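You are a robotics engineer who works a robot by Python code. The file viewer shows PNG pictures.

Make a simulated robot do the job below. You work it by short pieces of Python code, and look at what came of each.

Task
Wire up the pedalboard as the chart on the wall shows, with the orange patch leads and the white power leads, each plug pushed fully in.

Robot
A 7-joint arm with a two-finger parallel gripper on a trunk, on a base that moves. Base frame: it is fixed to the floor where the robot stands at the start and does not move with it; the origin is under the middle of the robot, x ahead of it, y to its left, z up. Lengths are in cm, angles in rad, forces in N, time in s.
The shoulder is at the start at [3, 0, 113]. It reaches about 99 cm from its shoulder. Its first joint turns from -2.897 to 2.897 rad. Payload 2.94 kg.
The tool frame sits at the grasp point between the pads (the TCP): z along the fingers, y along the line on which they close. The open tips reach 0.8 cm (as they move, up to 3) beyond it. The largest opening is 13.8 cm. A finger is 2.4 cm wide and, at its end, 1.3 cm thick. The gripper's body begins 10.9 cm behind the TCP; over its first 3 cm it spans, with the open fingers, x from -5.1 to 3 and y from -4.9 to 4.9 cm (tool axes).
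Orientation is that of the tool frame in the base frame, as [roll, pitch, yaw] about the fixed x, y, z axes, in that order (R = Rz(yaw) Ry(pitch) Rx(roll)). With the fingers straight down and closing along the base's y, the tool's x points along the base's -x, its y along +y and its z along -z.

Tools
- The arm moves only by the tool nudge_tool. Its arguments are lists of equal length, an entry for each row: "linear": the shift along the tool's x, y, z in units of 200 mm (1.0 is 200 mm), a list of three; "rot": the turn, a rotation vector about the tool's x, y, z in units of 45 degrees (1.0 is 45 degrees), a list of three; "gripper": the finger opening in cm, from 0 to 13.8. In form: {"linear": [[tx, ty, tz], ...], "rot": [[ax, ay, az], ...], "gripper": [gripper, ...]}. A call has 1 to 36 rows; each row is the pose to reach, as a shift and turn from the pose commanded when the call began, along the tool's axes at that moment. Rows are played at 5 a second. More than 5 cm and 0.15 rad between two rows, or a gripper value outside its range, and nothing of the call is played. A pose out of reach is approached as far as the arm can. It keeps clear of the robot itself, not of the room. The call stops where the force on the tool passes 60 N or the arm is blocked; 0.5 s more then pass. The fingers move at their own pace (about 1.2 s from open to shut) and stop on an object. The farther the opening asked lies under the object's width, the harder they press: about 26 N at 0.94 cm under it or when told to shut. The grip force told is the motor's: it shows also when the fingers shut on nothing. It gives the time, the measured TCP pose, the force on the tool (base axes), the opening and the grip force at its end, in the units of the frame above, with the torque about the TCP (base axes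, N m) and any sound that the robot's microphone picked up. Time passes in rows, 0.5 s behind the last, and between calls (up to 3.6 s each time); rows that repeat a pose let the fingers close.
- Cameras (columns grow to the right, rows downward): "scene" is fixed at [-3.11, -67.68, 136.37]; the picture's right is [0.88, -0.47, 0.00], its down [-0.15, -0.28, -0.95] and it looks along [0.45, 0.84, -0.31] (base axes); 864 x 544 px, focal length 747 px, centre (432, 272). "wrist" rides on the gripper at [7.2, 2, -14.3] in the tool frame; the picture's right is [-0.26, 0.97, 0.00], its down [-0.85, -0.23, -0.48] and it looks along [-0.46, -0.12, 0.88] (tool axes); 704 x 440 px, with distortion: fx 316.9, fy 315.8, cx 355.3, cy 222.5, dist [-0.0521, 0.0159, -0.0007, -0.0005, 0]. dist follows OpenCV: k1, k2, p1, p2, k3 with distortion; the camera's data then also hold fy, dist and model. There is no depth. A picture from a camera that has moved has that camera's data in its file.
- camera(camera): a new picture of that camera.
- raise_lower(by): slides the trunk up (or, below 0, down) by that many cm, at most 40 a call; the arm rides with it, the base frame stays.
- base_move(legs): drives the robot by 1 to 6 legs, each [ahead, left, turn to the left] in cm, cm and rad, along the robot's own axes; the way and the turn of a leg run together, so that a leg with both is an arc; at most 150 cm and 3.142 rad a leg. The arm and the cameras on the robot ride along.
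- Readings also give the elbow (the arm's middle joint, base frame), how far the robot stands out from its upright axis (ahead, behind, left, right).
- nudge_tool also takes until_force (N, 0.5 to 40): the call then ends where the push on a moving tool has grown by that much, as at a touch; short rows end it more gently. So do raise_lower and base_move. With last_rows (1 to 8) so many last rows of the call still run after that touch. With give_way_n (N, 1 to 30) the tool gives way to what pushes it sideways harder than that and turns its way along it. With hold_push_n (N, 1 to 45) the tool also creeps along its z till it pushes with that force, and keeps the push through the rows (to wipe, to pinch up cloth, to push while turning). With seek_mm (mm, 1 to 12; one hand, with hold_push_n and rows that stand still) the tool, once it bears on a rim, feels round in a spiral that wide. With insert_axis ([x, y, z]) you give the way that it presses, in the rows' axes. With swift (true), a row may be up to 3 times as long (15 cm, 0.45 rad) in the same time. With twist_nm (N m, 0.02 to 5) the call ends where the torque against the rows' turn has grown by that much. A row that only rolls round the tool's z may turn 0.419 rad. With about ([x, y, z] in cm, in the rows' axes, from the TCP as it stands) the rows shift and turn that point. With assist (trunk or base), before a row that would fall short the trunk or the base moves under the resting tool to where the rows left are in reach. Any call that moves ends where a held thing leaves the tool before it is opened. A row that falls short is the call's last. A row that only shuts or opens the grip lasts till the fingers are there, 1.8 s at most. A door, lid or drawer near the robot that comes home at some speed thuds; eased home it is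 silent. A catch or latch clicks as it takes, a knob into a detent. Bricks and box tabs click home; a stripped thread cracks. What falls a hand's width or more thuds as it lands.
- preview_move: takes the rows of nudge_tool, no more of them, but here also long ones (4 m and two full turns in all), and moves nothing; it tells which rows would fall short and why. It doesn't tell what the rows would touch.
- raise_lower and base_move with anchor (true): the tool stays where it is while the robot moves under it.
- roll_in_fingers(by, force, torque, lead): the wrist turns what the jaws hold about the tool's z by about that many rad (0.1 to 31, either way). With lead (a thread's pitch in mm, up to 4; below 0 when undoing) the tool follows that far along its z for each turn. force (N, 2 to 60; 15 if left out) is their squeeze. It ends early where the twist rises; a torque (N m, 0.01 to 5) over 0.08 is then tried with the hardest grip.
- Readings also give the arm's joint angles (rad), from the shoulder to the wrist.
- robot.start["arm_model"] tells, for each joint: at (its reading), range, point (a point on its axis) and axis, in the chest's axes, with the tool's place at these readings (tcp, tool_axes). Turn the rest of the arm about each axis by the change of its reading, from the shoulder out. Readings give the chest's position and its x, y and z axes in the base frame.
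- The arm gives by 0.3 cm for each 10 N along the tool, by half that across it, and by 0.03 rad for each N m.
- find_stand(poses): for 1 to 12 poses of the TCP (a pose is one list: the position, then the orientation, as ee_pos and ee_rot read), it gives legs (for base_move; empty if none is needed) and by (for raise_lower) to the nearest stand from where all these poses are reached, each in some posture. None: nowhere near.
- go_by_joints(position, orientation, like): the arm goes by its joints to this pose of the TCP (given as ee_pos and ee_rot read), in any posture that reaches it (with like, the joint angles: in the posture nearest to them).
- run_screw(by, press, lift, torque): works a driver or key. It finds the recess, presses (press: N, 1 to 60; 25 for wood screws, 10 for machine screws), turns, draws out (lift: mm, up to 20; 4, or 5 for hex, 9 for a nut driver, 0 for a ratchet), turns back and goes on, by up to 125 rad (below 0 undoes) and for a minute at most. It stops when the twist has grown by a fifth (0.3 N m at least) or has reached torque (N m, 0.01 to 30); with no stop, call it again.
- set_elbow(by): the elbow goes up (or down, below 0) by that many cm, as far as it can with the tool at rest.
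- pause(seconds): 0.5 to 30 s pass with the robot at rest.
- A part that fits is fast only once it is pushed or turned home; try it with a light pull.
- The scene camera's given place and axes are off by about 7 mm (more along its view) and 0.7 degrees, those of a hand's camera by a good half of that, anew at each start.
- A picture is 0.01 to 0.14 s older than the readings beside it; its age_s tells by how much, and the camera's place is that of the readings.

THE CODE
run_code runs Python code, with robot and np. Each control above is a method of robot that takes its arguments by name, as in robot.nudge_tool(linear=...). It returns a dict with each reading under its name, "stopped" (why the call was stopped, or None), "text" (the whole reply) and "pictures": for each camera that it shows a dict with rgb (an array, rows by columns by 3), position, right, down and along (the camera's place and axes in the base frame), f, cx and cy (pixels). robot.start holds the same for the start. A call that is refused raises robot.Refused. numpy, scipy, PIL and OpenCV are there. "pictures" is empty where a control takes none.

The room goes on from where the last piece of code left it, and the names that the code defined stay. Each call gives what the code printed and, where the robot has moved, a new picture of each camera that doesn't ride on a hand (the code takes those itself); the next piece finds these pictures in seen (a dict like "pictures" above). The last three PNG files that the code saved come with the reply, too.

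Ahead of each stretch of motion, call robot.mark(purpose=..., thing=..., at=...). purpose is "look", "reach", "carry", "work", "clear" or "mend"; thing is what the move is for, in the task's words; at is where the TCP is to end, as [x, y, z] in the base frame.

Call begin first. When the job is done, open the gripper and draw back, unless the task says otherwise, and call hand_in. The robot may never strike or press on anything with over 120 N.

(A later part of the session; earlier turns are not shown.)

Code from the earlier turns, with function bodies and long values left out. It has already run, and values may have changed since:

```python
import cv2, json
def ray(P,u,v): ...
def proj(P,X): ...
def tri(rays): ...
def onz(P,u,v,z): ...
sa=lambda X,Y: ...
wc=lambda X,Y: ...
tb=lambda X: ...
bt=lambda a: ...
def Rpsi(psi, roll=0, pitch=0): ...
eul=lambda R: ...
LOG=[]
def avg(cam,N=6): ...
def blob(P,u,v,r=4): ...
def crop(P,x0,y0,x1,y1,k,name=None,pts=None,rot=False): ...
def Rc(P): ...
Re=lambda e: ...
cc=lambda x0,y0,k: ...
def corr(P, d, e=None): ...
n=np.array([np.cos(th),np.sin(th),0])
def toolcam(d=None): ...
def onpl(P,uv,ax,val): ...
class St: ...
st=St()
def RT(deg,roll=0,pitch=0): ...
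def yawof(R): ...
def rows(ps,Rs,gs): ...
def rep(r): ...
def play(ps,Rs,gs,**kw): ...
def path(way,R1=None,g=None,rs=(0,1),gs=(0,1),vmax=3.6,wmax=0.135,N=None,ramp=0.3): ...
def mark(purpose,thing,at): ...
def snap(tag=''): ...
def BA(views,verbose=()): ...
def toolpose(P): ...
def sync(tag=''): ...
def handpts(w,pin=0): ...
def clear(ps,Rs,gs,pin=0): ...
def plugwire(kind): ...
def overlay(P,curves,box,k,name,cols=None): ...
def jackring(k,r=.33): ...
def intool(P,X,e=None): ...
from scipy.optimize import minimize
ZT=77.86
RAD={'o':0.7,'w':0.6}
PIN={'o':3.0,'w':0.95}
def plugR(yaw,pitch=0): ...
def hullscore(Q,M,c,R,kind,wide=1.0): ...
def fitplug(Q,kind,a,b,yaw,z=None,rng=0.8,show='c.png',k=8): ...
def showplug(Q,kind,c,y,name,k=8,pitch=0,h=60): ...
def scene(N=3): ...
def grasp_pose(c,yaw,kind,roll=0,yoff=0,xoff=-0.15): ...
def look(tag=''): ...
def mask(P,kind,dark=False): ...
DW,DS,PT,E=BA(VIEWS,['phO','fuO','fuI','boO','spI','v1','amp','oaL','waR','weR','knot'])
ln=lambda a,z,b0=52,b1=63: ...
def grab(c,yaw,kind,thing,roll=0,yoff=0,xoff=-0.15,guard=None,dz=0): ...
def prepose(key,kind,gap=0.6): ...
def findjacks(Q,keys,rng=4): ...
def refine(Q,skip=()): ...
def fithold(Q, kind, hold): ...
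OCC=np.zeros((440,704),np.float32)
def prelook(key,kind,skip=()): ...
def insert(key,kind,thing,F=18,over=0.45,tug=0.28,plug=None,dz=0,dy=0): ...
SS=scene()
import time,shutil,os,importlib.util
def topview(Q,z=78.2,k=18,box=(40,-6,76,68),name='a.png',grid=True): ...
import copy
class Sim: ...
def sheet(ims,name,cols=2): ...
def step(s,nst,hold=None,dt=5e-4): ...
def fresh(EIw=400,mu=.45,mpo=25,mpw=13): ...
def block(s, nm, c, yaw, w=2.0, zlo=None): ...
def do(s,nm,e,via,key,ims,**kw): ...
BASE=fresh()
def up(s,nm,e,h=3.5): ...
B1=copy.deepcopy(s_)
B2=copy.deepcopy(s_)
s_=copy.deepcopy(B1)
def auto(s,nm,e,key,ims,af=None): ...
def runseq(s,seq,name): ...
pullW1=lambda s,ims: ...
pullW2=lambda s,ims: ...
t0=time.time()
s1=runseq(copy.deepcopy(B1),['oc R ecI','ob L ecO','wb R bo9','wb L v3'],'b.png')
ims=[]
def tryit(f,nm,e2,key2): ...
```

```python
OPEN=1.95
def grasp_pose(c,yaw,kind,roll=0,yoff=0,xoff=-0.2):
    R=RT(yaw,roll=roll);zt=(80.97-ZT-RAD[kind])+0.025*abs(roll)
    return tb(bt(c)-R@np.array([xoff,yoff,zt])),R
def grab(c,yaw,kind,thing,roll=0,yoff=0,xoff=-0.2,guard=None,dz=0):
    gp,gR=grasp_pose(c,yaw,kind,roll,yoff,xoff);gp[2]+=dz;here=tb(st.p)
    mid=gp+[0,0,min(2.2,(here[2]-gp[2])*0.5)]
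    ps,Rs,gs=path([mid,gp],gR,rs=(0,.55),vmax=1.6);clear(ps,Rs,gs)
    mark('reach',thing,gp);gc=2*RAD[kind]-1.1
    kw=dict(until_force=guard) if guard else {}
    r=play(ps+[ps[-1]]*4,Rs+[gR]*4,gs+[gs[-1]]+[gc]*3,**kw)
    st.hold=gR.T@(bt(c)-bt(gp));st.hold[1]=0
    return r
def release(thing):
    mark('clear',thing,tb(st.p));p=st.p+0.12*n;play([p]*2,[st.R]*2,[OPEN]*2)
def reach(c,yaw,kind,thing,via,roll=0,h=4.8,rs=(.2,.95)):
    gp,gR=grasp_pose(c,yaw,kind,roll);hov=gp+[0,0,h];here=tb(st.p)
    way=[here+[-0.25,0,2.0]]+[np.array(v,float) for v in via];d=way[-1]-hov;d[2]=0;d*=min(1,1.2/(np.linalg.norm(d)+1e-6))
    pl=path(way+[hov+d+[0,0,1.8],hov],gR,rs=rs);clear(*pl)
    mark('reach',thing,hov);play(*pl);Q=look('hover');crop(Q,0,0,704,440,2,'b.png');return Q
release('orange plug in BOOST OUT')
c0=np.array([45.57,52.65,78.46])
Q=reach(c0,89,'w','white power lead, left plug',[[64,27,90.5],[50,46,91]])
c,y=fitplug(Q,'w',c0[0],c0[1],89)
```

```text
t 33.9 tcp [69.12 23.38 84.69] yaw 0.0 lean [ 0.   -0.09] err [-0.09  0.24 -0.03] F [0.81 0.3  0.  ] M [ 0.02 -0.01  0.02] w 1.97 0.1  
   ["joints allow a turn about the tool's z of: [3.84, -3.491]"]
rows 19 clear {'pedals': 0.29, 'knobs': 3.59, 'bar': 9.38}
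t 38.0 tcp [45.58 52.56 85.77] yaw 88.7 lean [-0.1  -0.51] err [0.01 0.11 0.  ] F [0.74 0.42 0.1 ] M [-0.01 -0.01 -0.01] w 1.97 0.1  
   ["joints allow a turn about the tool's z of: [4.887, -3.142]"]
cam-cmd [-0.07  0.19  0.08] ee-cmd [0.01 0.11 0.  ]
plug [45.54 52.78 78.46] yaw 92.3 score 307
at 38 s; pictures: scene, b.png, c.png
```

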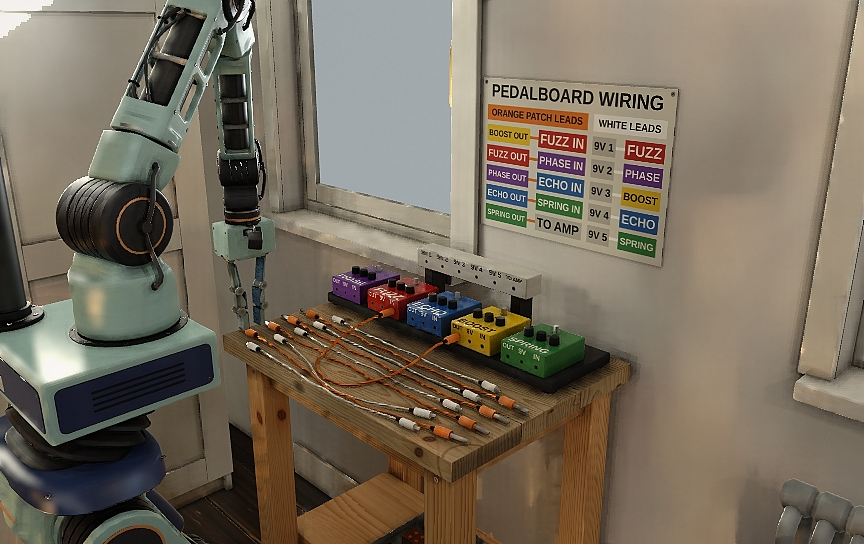

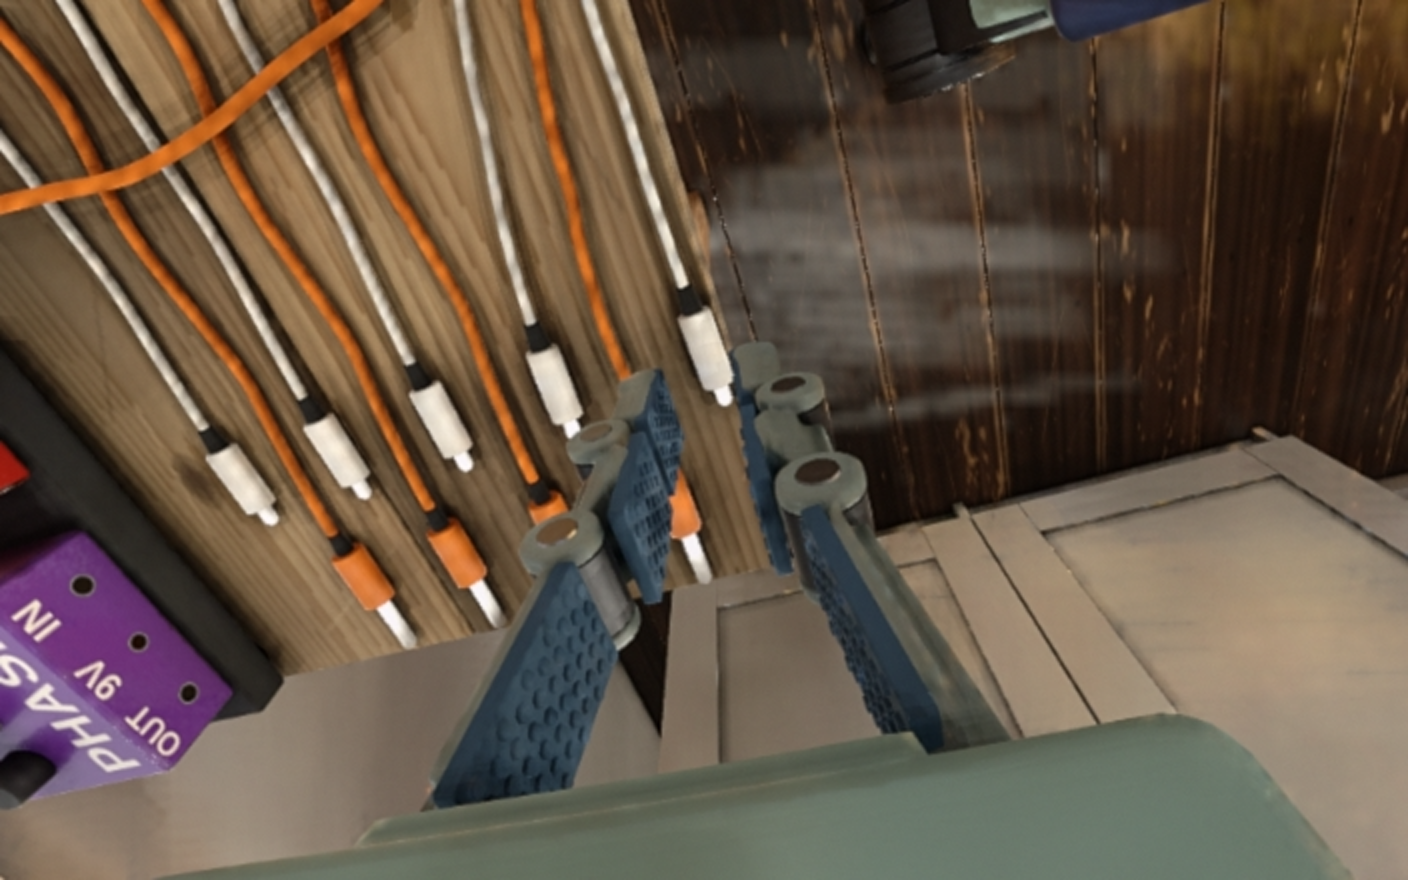

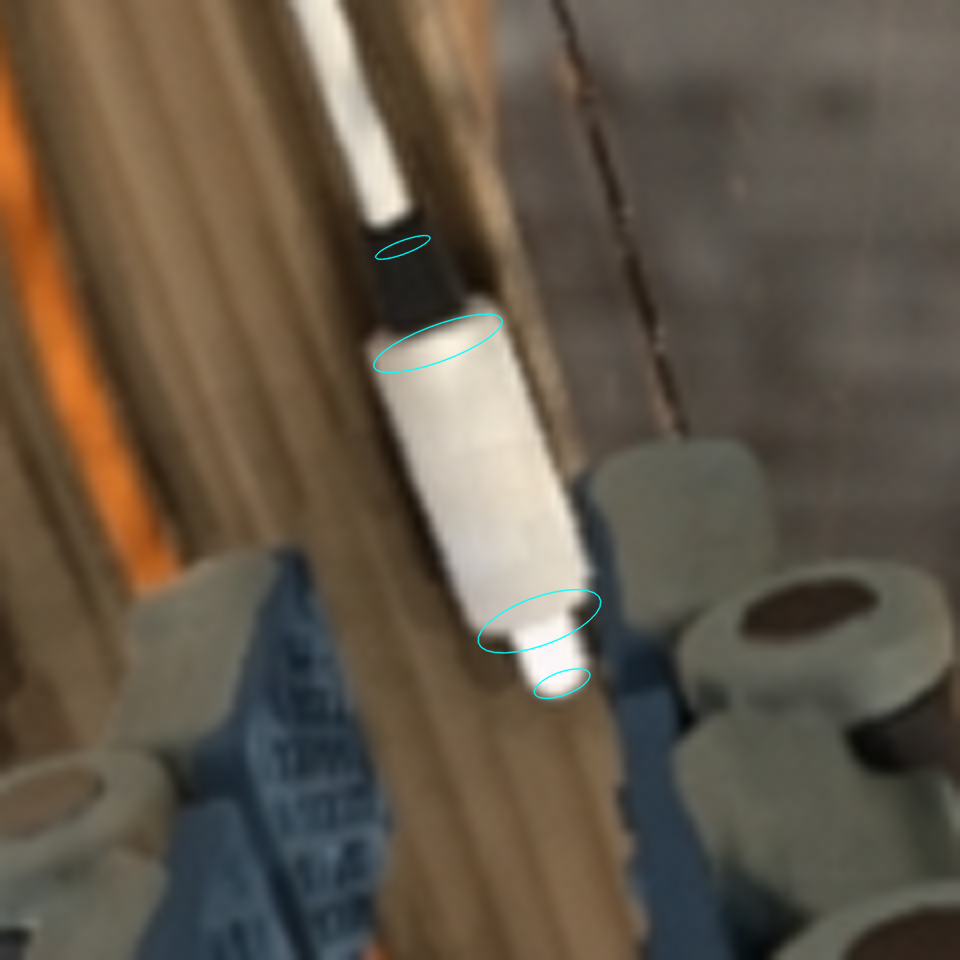

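```python
def hullmask(q,box):
    x0,y0,x1,y1=box;h=cv2.convexHull(q.astype(np.float32))[:,0,:].astype(float)
    yy,xx=np.mgrid[y0:y1,x0:x1];e=np.roll(h,-1,0)-h;L=np.linalg.norm(e,axis=1);ok=L>1e-4
    nr=np.c_[e[:,1],-e[:,0]][ok]/L[ok,None];hh=h[ok]
    if ((hh-hh.mean(0))*nr).sum()<0:nr=-nr
    return np.clip(0.5-(xx[...,None]*nr[:,0]+yy[...,None]*nr[:,1]-(hh*nr).sum(1)).max(-1)/1.5,0,1)
_t=np.linspace(0,2*np.pi,14,endpoint=False);ring=lambda x,r:np.c_[np.full(14,x),r*np.cos(_t),r*np.sin(_t)]
def plugscore(Q,Ms,c,R,kind,wt=None):
    r=RAD[kind];parts=[np.vstack([ring(1.4,r),ring(-1.4,r)]),np.vstack([ring(1.4,.37),ring(2.3,.27)]),np.vstack([ring(2.3,.2),ring(2.8,.2)]),np.vstack([ring(-1.4,.27),ring(-2.1,.27)])]
    qs=[proj(Q,c+p@R.T) for p in parts];al=np.vstack(qs);H,Wd=Ms[0].shape
    x0,y0=np.maximum(np.floor(al.min(0)-2).astype(int),0);x1,y1=np.minimum(np.ceil(al.max(0)+2).astype(int),[Wd,H])
    if x1<=x0 or y1<=y0:return 0
    box=(x0,y0,x1,y1);body,boot,cab,pin=[hullmask(q,box) for q in qs];M,Dk=[m[y0:y1,x0:x1]-0.5 for m in Ms]
    if (Q['position']-c)@R[:,0]>1.4: boot=boot*(1-cab);body=body*(1-boot)*(1-cab)
    else: boot=boot*(1-body);cab=cab*(1-boot)
    sc_=body*M+boot*Dk+cab*M
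    if kind=='w':sc_=sc_+pin*(1-body)*np.maximum(M,0)
    if wt is not None:sc_=sc_*wt[y0:y1,x0:x1]
    return sc_.sum()
def masks(Q,kind,dark=False):
    I=Q['rgb'].astype(np.float32);R_,B_=I[...,0],I[...,2];sg=lambda x:1/(1+np.exp(-np.clip(x,-30,30)))
    Dk=sg((75-I.max(2))/8)*sg((14-(R_-B_))/3)
    if kind=='w':M=sg((B_/(R_+1)-0.70)/0.03)*sg((B_-(60 if dark else 100))/12)*sg((R_-B_+10)/3)
    else:M=mask(Q,kind,dark)
    return M,Dk
def fitplug(Q,kind,a,b,yaw,z=None,rng=0.8,show='c.png',k=8):
    Ms=masks(Q,kind);z=ZT+RAD[kind] if z is None else z
    f=lambda x:-plugscore(Q,Ms,bt([x[0],x[1],z]),plugR(x[2]*20),kind)
    x0=min(([a+i,b+j,yaw/20] for i in np.linspace(-rng,rng,7) for j in np.linspace(-rng,rng,7)),key=f)
    for rep_ in range(2):
        o=minimize(f,x0,method='Nelder-Mead',options=dict(initial_simplex=np.vstack([x0,x0+0.25*np.eye(3)]),xatol=.003,fatol=.02));x0=o.x
    c=np.array([o.x[0],o.x[1],z]);y=o.x[2]*20;print('plug',c,'yaw %.1f score %.0f'%(y,-o.fun))
    if show:showplug(Q,kind,c,y,show,k)
    return c,y
def fithold(Q,kind,hold):
    tc=toolcam();tc['rgb']=Q['rgb'];Ms=masks(tc,kind,dark=True)
    f=lambda x:-plugscore(tc,Ms,np.array([x[0],x[1],hold[2]]),np.eye(3),kind,1-OCC)
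    o=minimize(f,[hold[0],0],method='Nelder-Mead',options=dict(initial_simplex=[[hold[0],0],[hold[0]+.1,0],[hold[0],.1]],xatol=.003,fatol=.02))
    return np.array([o.x[0],o.x[1],hold[2]])
Q,ob=refine(Q);LOG[-1]['obs']=ob
c,y=fitplug(Q,'w',c[0],c[1],y,rng=.3)
for k in['waL','wbL','wcL','obL','ocL']:
    q=tb(PT[k]);fitplug(Q,k[0],q[0],q[1],90,rng=.3,show=None);print('   vs',q)
```

```text
jacks {'phO': 0.2, 'ph9': 0.1, 'phI': 0.3} shift [-0.    0.03  0.04]
plug [45.56 52.6  78.46] yaw 92.5 score 370
plug [65.47 52.43 78.46] yaw 89.5 score 313
   vs [65.49 52.43 78.51]
plug [60.86 52.42 78.46] yaw 89.5 score 321
   vs [60.8  52.44 78.47]
plug [56.16 52.41 78.46] yaw 89.8 score 338
   vs [56.11 52.42 78.47]
plug [63.15 58.29 78.56] yaw 90.5 score 237
   vs [63.16 58.35 78.56]
plug [58.51 58.28 78.56] yaw 89.7 score 238
   vs [58.46 58.33 78.57]
at 38 s; pictures: c.png
```

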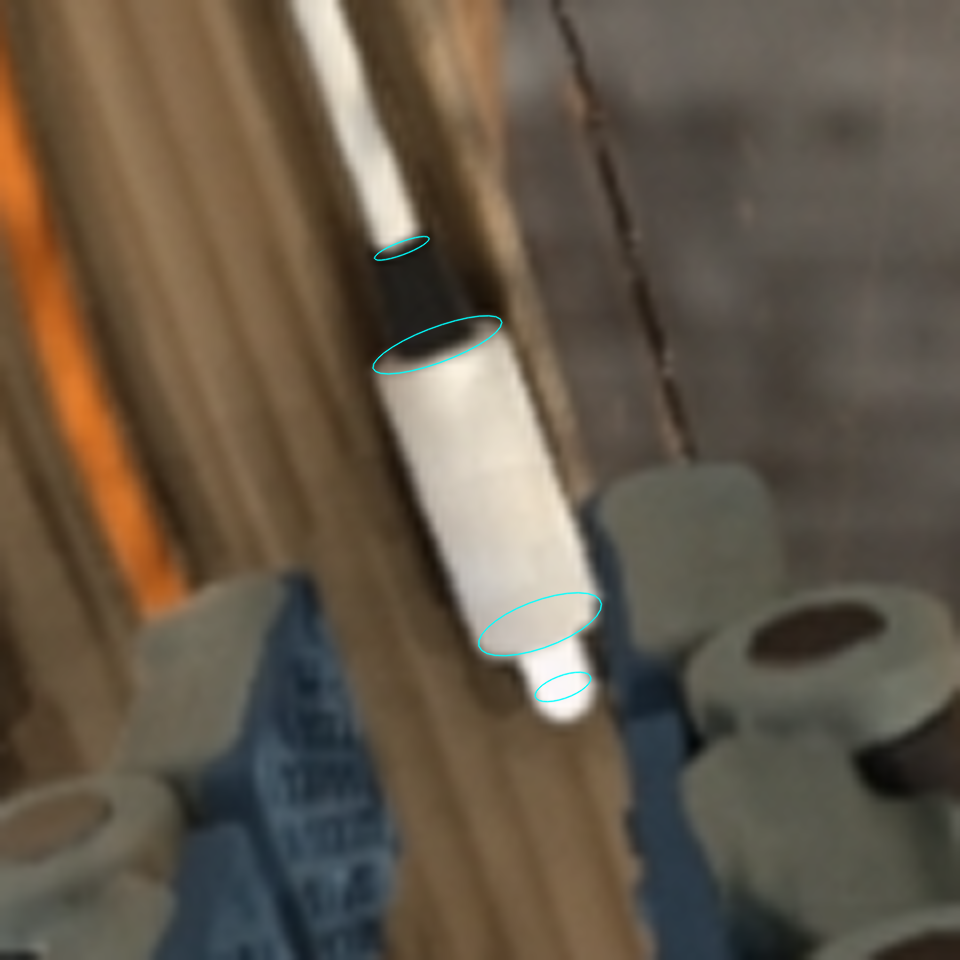

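```python
cW,yW=c,y
BASE2=fresh(EIw=250,mu=.6,mpw=9);BASE3=fresh(EIw=600,mu=.4,mpw=13);ims=[]
for B_ in(BASE,BASE2,BASE3):
    for via,key in(([[46.5,52,82],[55,46,90],[63,35,90]],'ec9'),([[46.5,52,82],[56,46,88],[73,32,92]],'v4'),([[46.5,52,82],[55,49,87],[63,45,85]],'fu9'),([[46.5,52,82],[56,42,88],[73,27,92]],'v5')):
        s_=copy.deepcopy(B_);do(s_,'we','L',via,key,ims);c2,y2,p2=s_.pose('we','R');print('     pitch %.0f'%p2,block(s_,'we',c2,y2))
sheet([cv2.resize(i,None,fx=.8,fy=.8,interpolation=cv2.INTER_AREA) for i in ims],'a.png',4)
crop(SS,370,385,480,450,12,'b.png');
```

```text
we L from [45.64 52.56 78.5 ] yaw 89 pitch 5 {'oe': (-2.5, -0.3)} -> ec9 {} {} | other [47.12 10.5  78.5 ] yaw -69
     pitch 5 {'oe': (1.1, -0.3)}
we L from [45.64 52.56 78.5 ] yaw 89 pitch 5 {'oe': (-2.5, -0.3)} -> v4 {} {} | other [46.31 13.28 78.61] yaw -141
     pitch -4 {'oe': (1.1, -0.5)}
we L from [45.64 52.56 78.5 ] yaw 89 pitch 5 {'oe': (-2.5, -0.3)} -> fu9 {} {} | other [46.54 13.66 78.5 ] yaw -104
     pitch -2 {'oe': (1.0, -0.4)}
we L from [45.64 52.56 78.5 ] yaw 89 pitch 5 {'oe': (-2.5, -0.3)} -> v5 {} {} | other [46.8   9.2  78.61] yaw -140
     pitch -6 {'oe': (1.3, -0.3)}
we L from [45.65 52.57 78.49] yaw 89 pitch 4 {'oe': (-2.5, -0.3)} -> ec9 {} {} | other [47.22 10.52 78.49] yaw -74
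     pitch 5 {'oe': (0.9, -0.2)}
we L from [45.65 52.57 78.49] yaw 89 pitch 4 {'oe': (-2.5, -0.3)} -> v4 {} {} | other [46.82 13.53 78.85] yaw -135
     pitch 3 {}
we L from [45.65 52.57 78.49] yaw 89 pitch 4 {'oe': (-2.5, -0.3)} -> fu9 {} {} | other [46.56 13.58 78.51] yaw -103
     pitch -2 {'oe': (1.0, -0.4)}
we L from [45.65 52.57 78.49] yaw 89 pitch 4 {'oe': (-2.5, -0.3)} -> v5 {} {} | other [45.94 11.12 78.42] yaw -141
     pitch -4 {'oe': (1.8, -0.2)}
we L from [45.66 52.56 78.49] yaw 87 pitch 4 {'oe': (-2.5, -0.3)} -> ec9 {} {} | other [46.99  9.35 78.48] yaw -74
     pitch 3 {'oe': (1.3, -0.2)}
we L from [45.66 52.56 78.49] yaw 87 pitch 4 {'oe': (-2.5, -0.3)} -> v4 {} {} | other [46.73 12.26 78.77] yaw -141
     pitch -0 {}
we L from [45.66 52.56 78.49] yaw 87 pitch 4 {'oe': (-2.5, -0.3)} -> fu9 {} {} | other [46.3  14.06 78.49] yaw -104
     pitch -1 {'oe': (1.1, -0.4)}
we L from [45.66 52.56 78.49] yaw 87 pitch 4 {'oe': (-2.5, -0.3)} -> v5 {} {} | other [46.64  8.62 78.61] yaw -140
     pitch -6 {'oe': (1.7, -0.2)}
at 38 s; pictures: a.png, b.png
```

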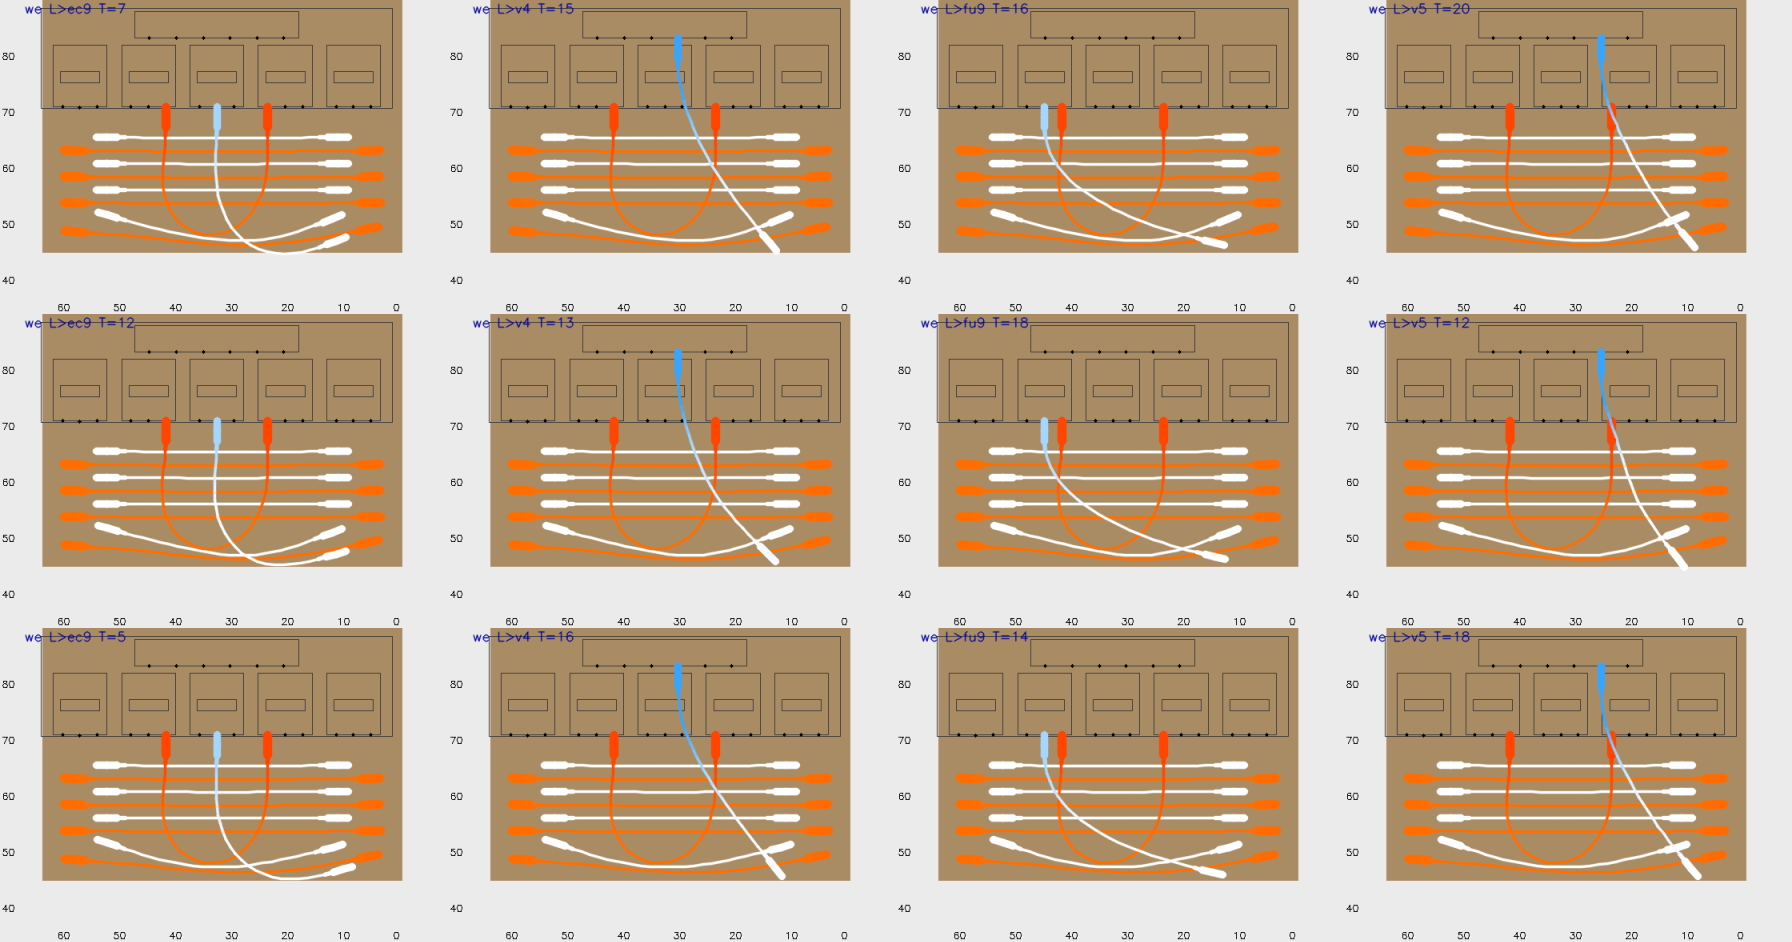

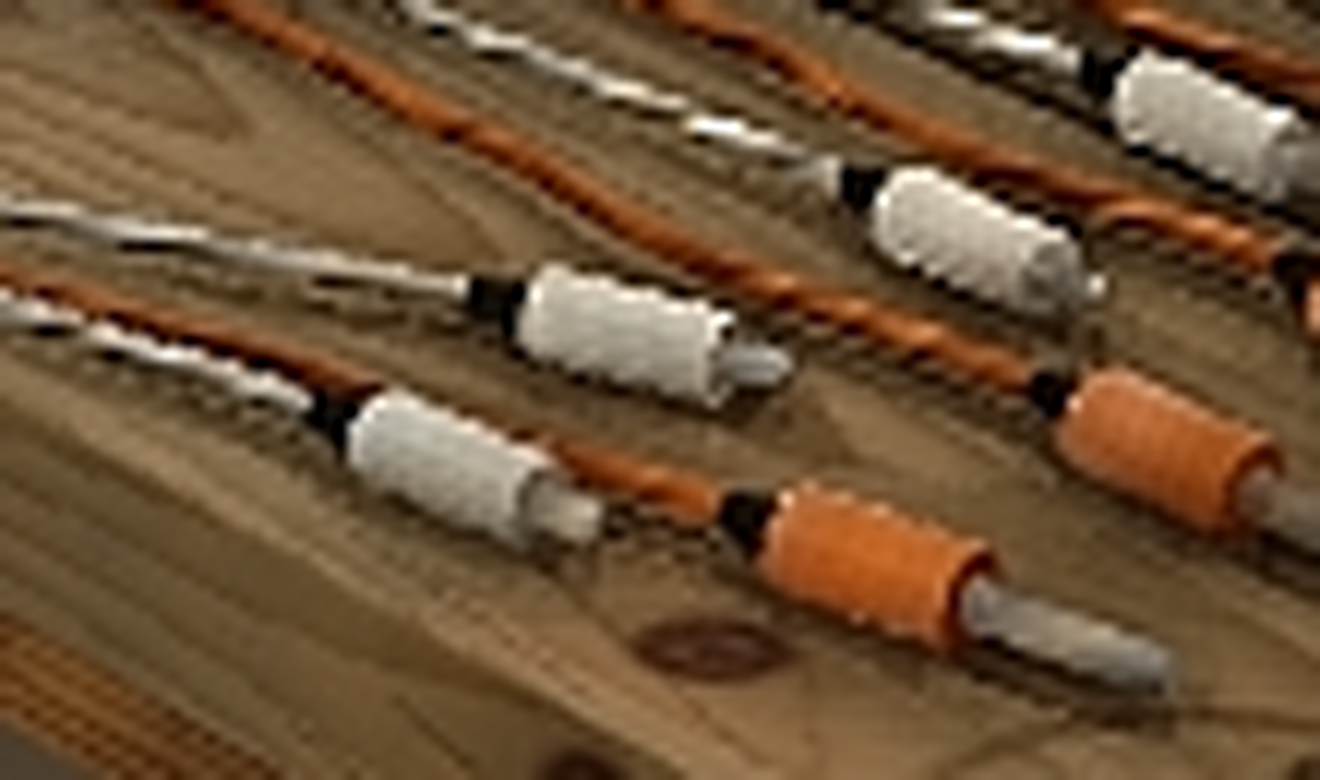

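```python
def carry(key,kind,thing,via,rs=(.1,.92),gap=0.6,skip=(),first=(0,0,3.0),**kw):
    """via: places of the plug's middle"""
    p=prepose(key,kind,gap);here=tb(st.p)
    pl=path([here+first]+[np.array(v,float)+[0,0,st.hold[2]] for v in via]+[p],RT(0),rs=rs,**kw);clear(*pl,pin=1.6+PIN[kind])
    mark('carry',thing,p);play(*pl);return prelook(key,kind,skip)
r=grab(cW,yW,'w','white power lead, left plug',yoff=0.08)
P=snap();crop(P,260,140,460,340,4,'a.png')
if not r['stopped'] and 1.0<r['grip_width']<1.3:
    Q=carry('ec9','w','white power lead to ECHO 9V',[[55,46,90],[63,35,89.5],[66.5,32.4,84.5]],first=(.7,-.4,3.3))
```

```text
rows 5 clear {'pedals': 21.25, 'knobs': 24.16, 'bar': 32.46}
t 40.6 tcp [45.66 52.41 81.07] yaw 92.8 lean [-0.15  0.11] err [0.01 0.   0.1 ] F [-0.59 -0.25 -0.1 ] M [ 0.    0.04 -0.01] w 1.21 26.3  
   ['mean force: [-0.25, -0.03, 0.09]', "joints allow a turn about the tool's z of: [5.061, -3.142]"]
rows 18 clear {'pedals': 0.4, 'knobs': 4.0, 'bar': 10.62}
t 44.6 tcp [67.97 32.26 84.47] yaw 0.2 lean [-0.06  0.26] err [ 0.21 -0.01 -0.1 ] F [-0.06  0.54  0.2 ] M [ 0.03 -0.03 -0.02] w 1.21 25.7  
   ["joints allow a turn about the tool's z of: [3.665, -3.84]"]
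cam-cmd [ 0.17  0.03 -0.06] ee-cmd [ 0.21 -0.01 -0.1 ]
jacks {'fuO': 0.0, 'fu9': 0.1, 'bo9': 0.4, 'boI': 0.2} shift [ 0.05  0.04 -0.02]
jack in tool [-2.97 -0.07  2.44] hold [-0.2   0.    2.51] seen [-0.1   0.    2.51]
at 45 s; pictures: scene, a.png, c.png, b.png
```

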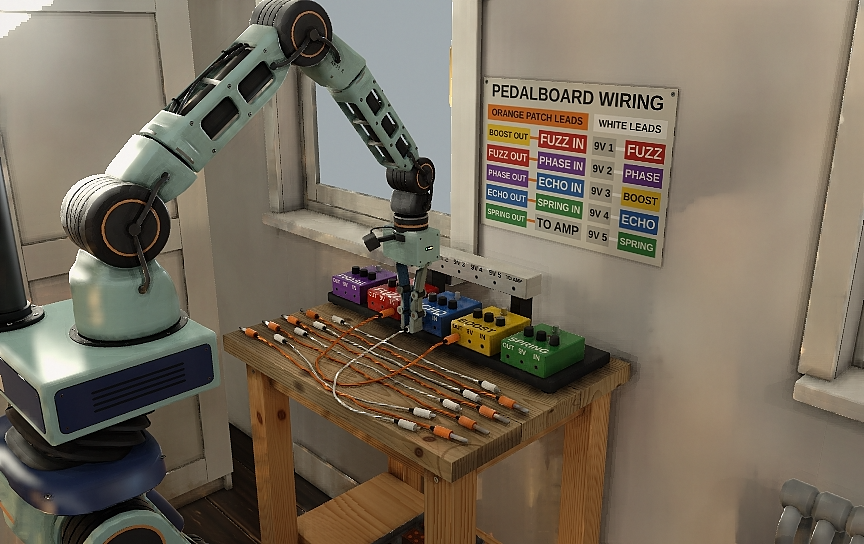

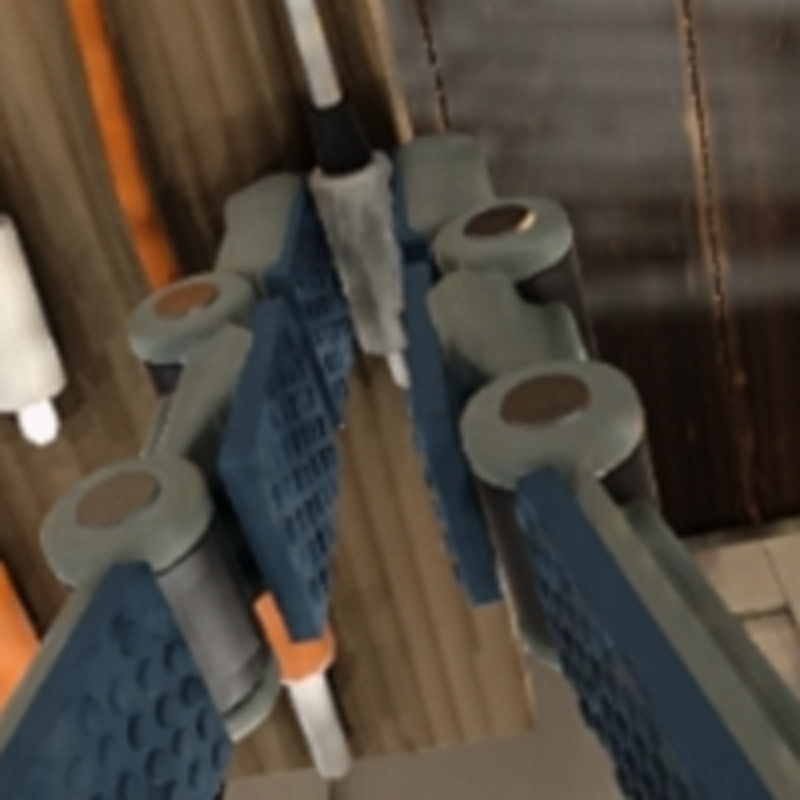

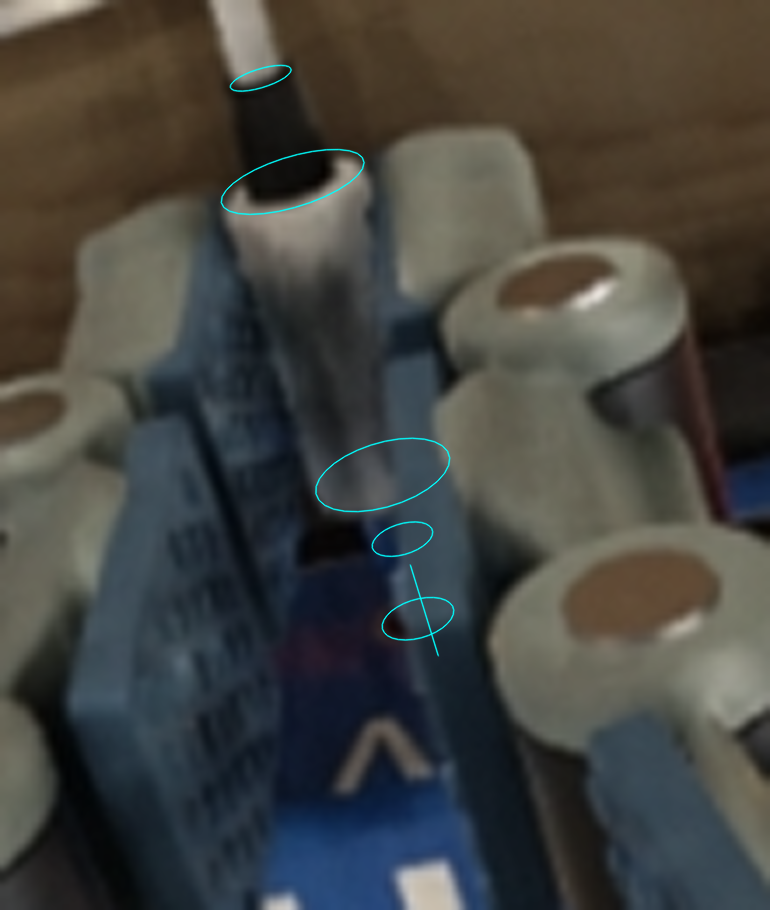

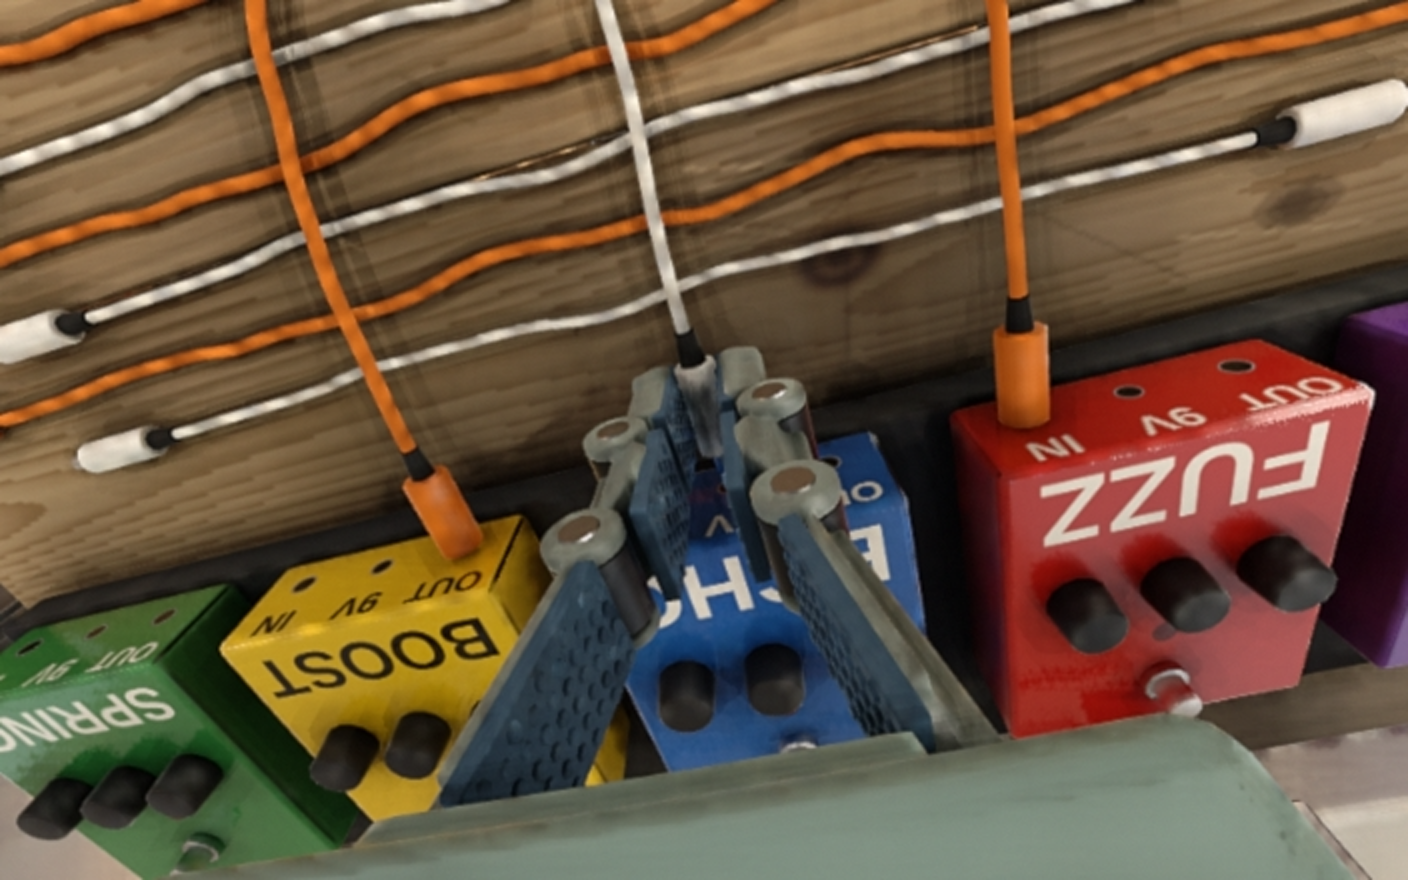

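```python
def after(box=(210,230,600,470)):
    global SS
    P=snap();crop(P,260,140,460,340,4,'c.png');SS=scene();crop(SS,*box,4,'a.png');topview(SS,k=18,name='b.png');return P
insert('ec9','w','white plug into ECHO 9V',plug=[-0.14,0,2.53]);after();
```

```text
travel 1.42 gap 0.47 side [ 0.   -0.05  0.09]
t 46.1 tcp [69.36 32.33 84.55] yaw 0.1 lean [-0.63  0.26] err [-0.4   0.1  -0.06] F [-8.34  0.2   4.1 ] M [-0.    0.1   0.01] w 1.21 26.3  
   ["joints allow a turn about the tool's z of: [3.665, -3.665]", 'heard: snap']
past home by 0.05
t 46.9 tcp [69.34 32.32 84.52] yaw 0.2 lean [0.11 0.15] err [ 0.17  0.09 -0.09] F [ 2.03 -0.14  0.3 ] M [ 0.01 -0.07  0.01] w 1.21 25.4  
   ["joints allow a turn about the tool's z of: [3.665, -3.665]"]
at 47 s; pictures: scene, c.png, a.png, b.png
```

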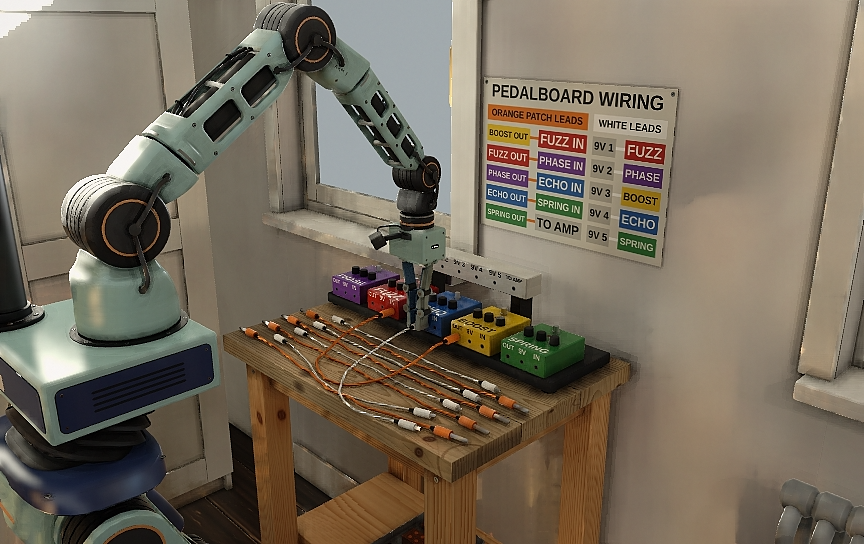

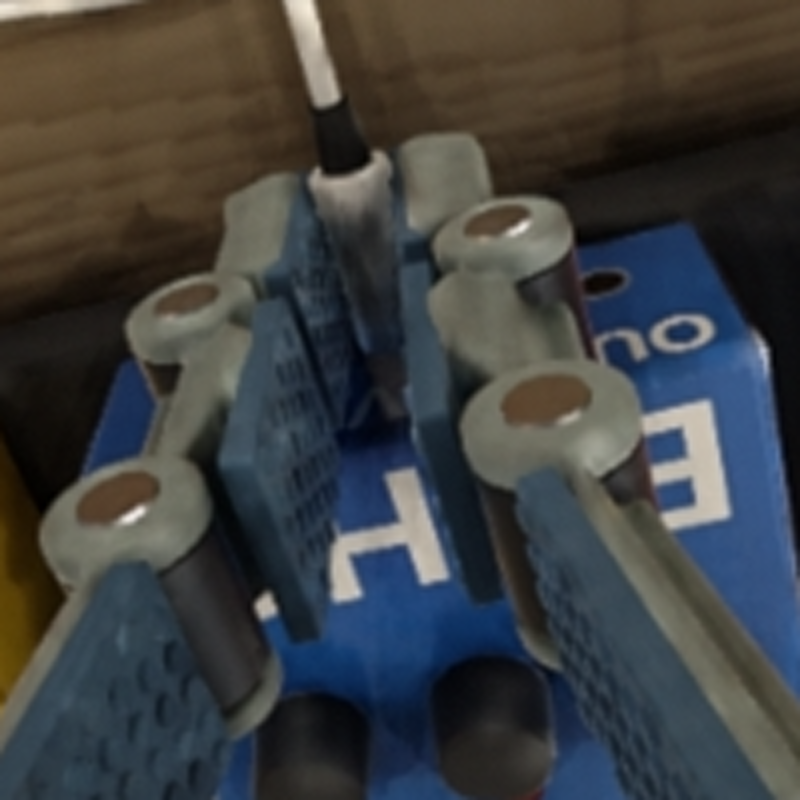

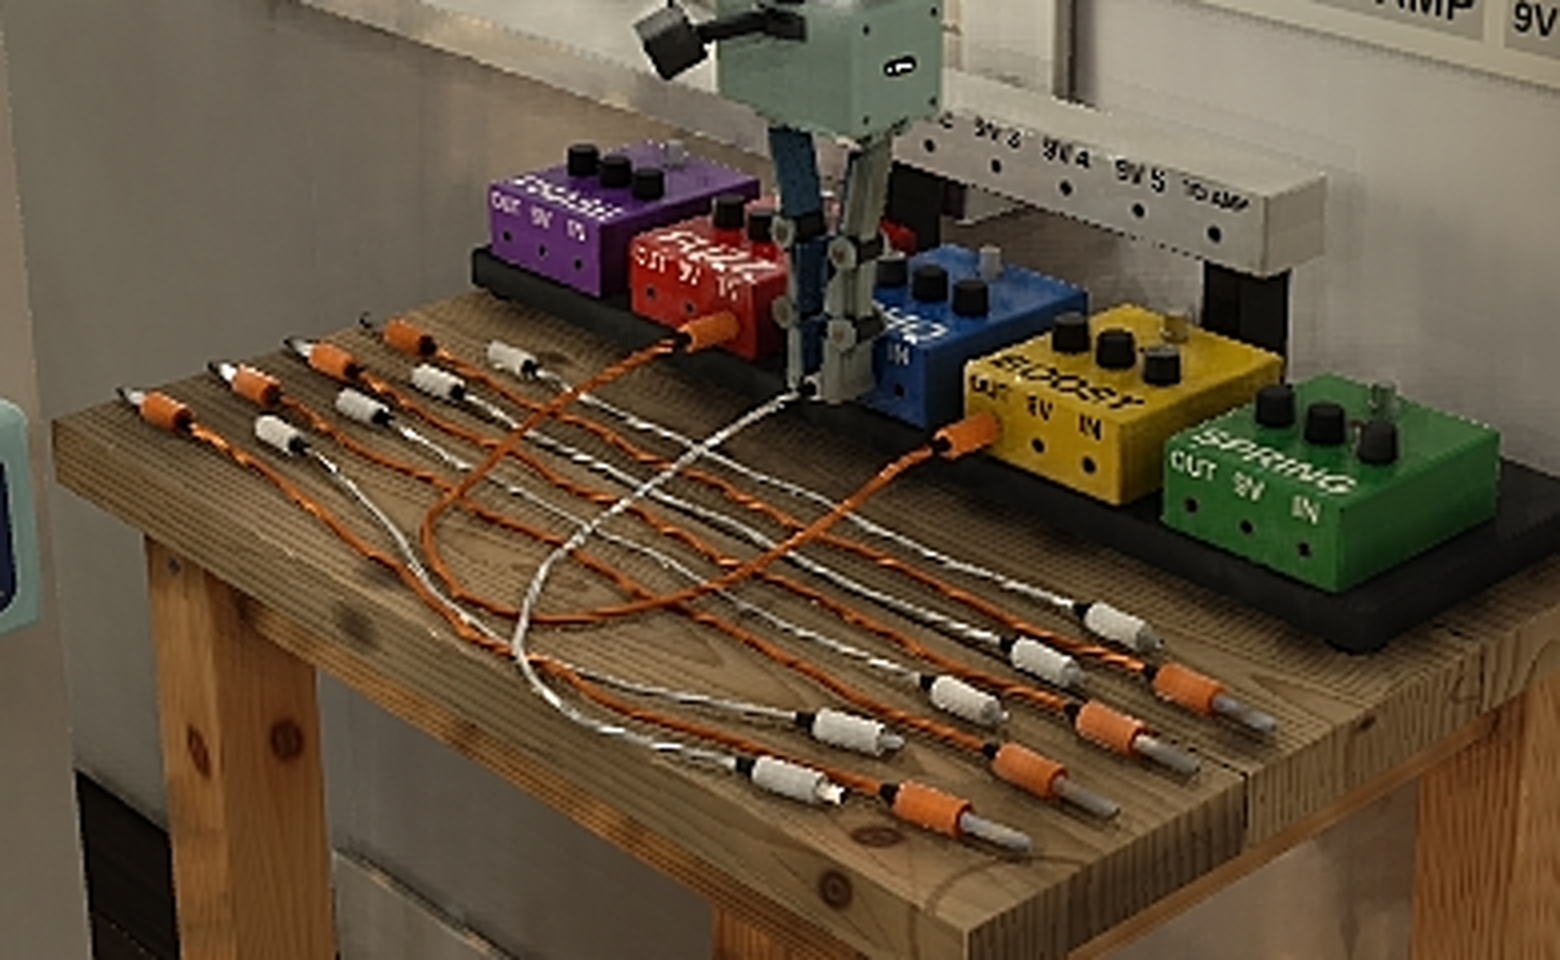

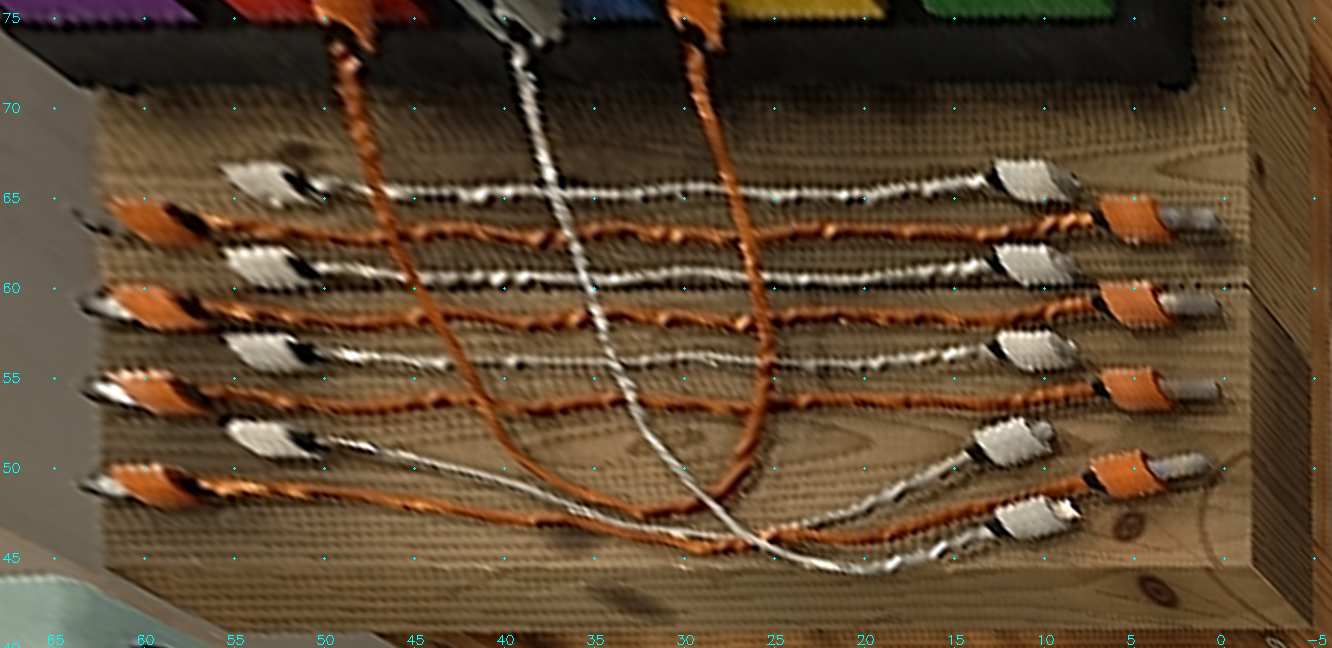

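```python
c0,y0=fitplug(SS,'w',47,10.4,-72,show=None)
release('white plug in ECHO 9V')
Q=reach(c0,y0,'w','white power lead, right plug',[[64,29,90],[51,14.5,90.5]],roll=-8)
c,y=fitplug(Q,'w',c0[0],c0[1],y0);topview(Q,k=40,box=(42,0,56,24),z=78.3,name='a.png');
```

```text
plug [46.97 10.32 78.46] yaw -73.3 score 43
t 47.7 tcp [69.35 32.33 84.46] yaw 0.2 lean [0.11 0.15] err [ 0.06  0.1  -0.15] F [-0.1   0.03 -0.4 ] M [ 0.01 -0.01  0.03] w 1.96 0.0  
   ["joints allow a turn about the tool's z of: [3.665, -3.665]"]
rows 15 clear {'pedals': 0.22, 'knobs': 3.52, 'bar': 9.31}
t 51.1 tcp [46.64 10.35 85.84] yaw -73.3 lean [7.59 2.45] err [ 0.09 -0.05 -0.1 ] F [-0.46 -0.18 -0.6 ] M [-0.02  0.01  0.  ] w 1.96 0.1  
   ["joints allow a turn about the tool's z of: [3.491, -4.712]"]
cam-cmd [-0.01 -0.03 -0.21] ee-cmd [ 0.09 -0.05 -0.1 ]
plug [46.9  10.47 78.46] yaw -75.4 score 360
at 51 s; pictures: scene, b.png, c.png, a.png
```

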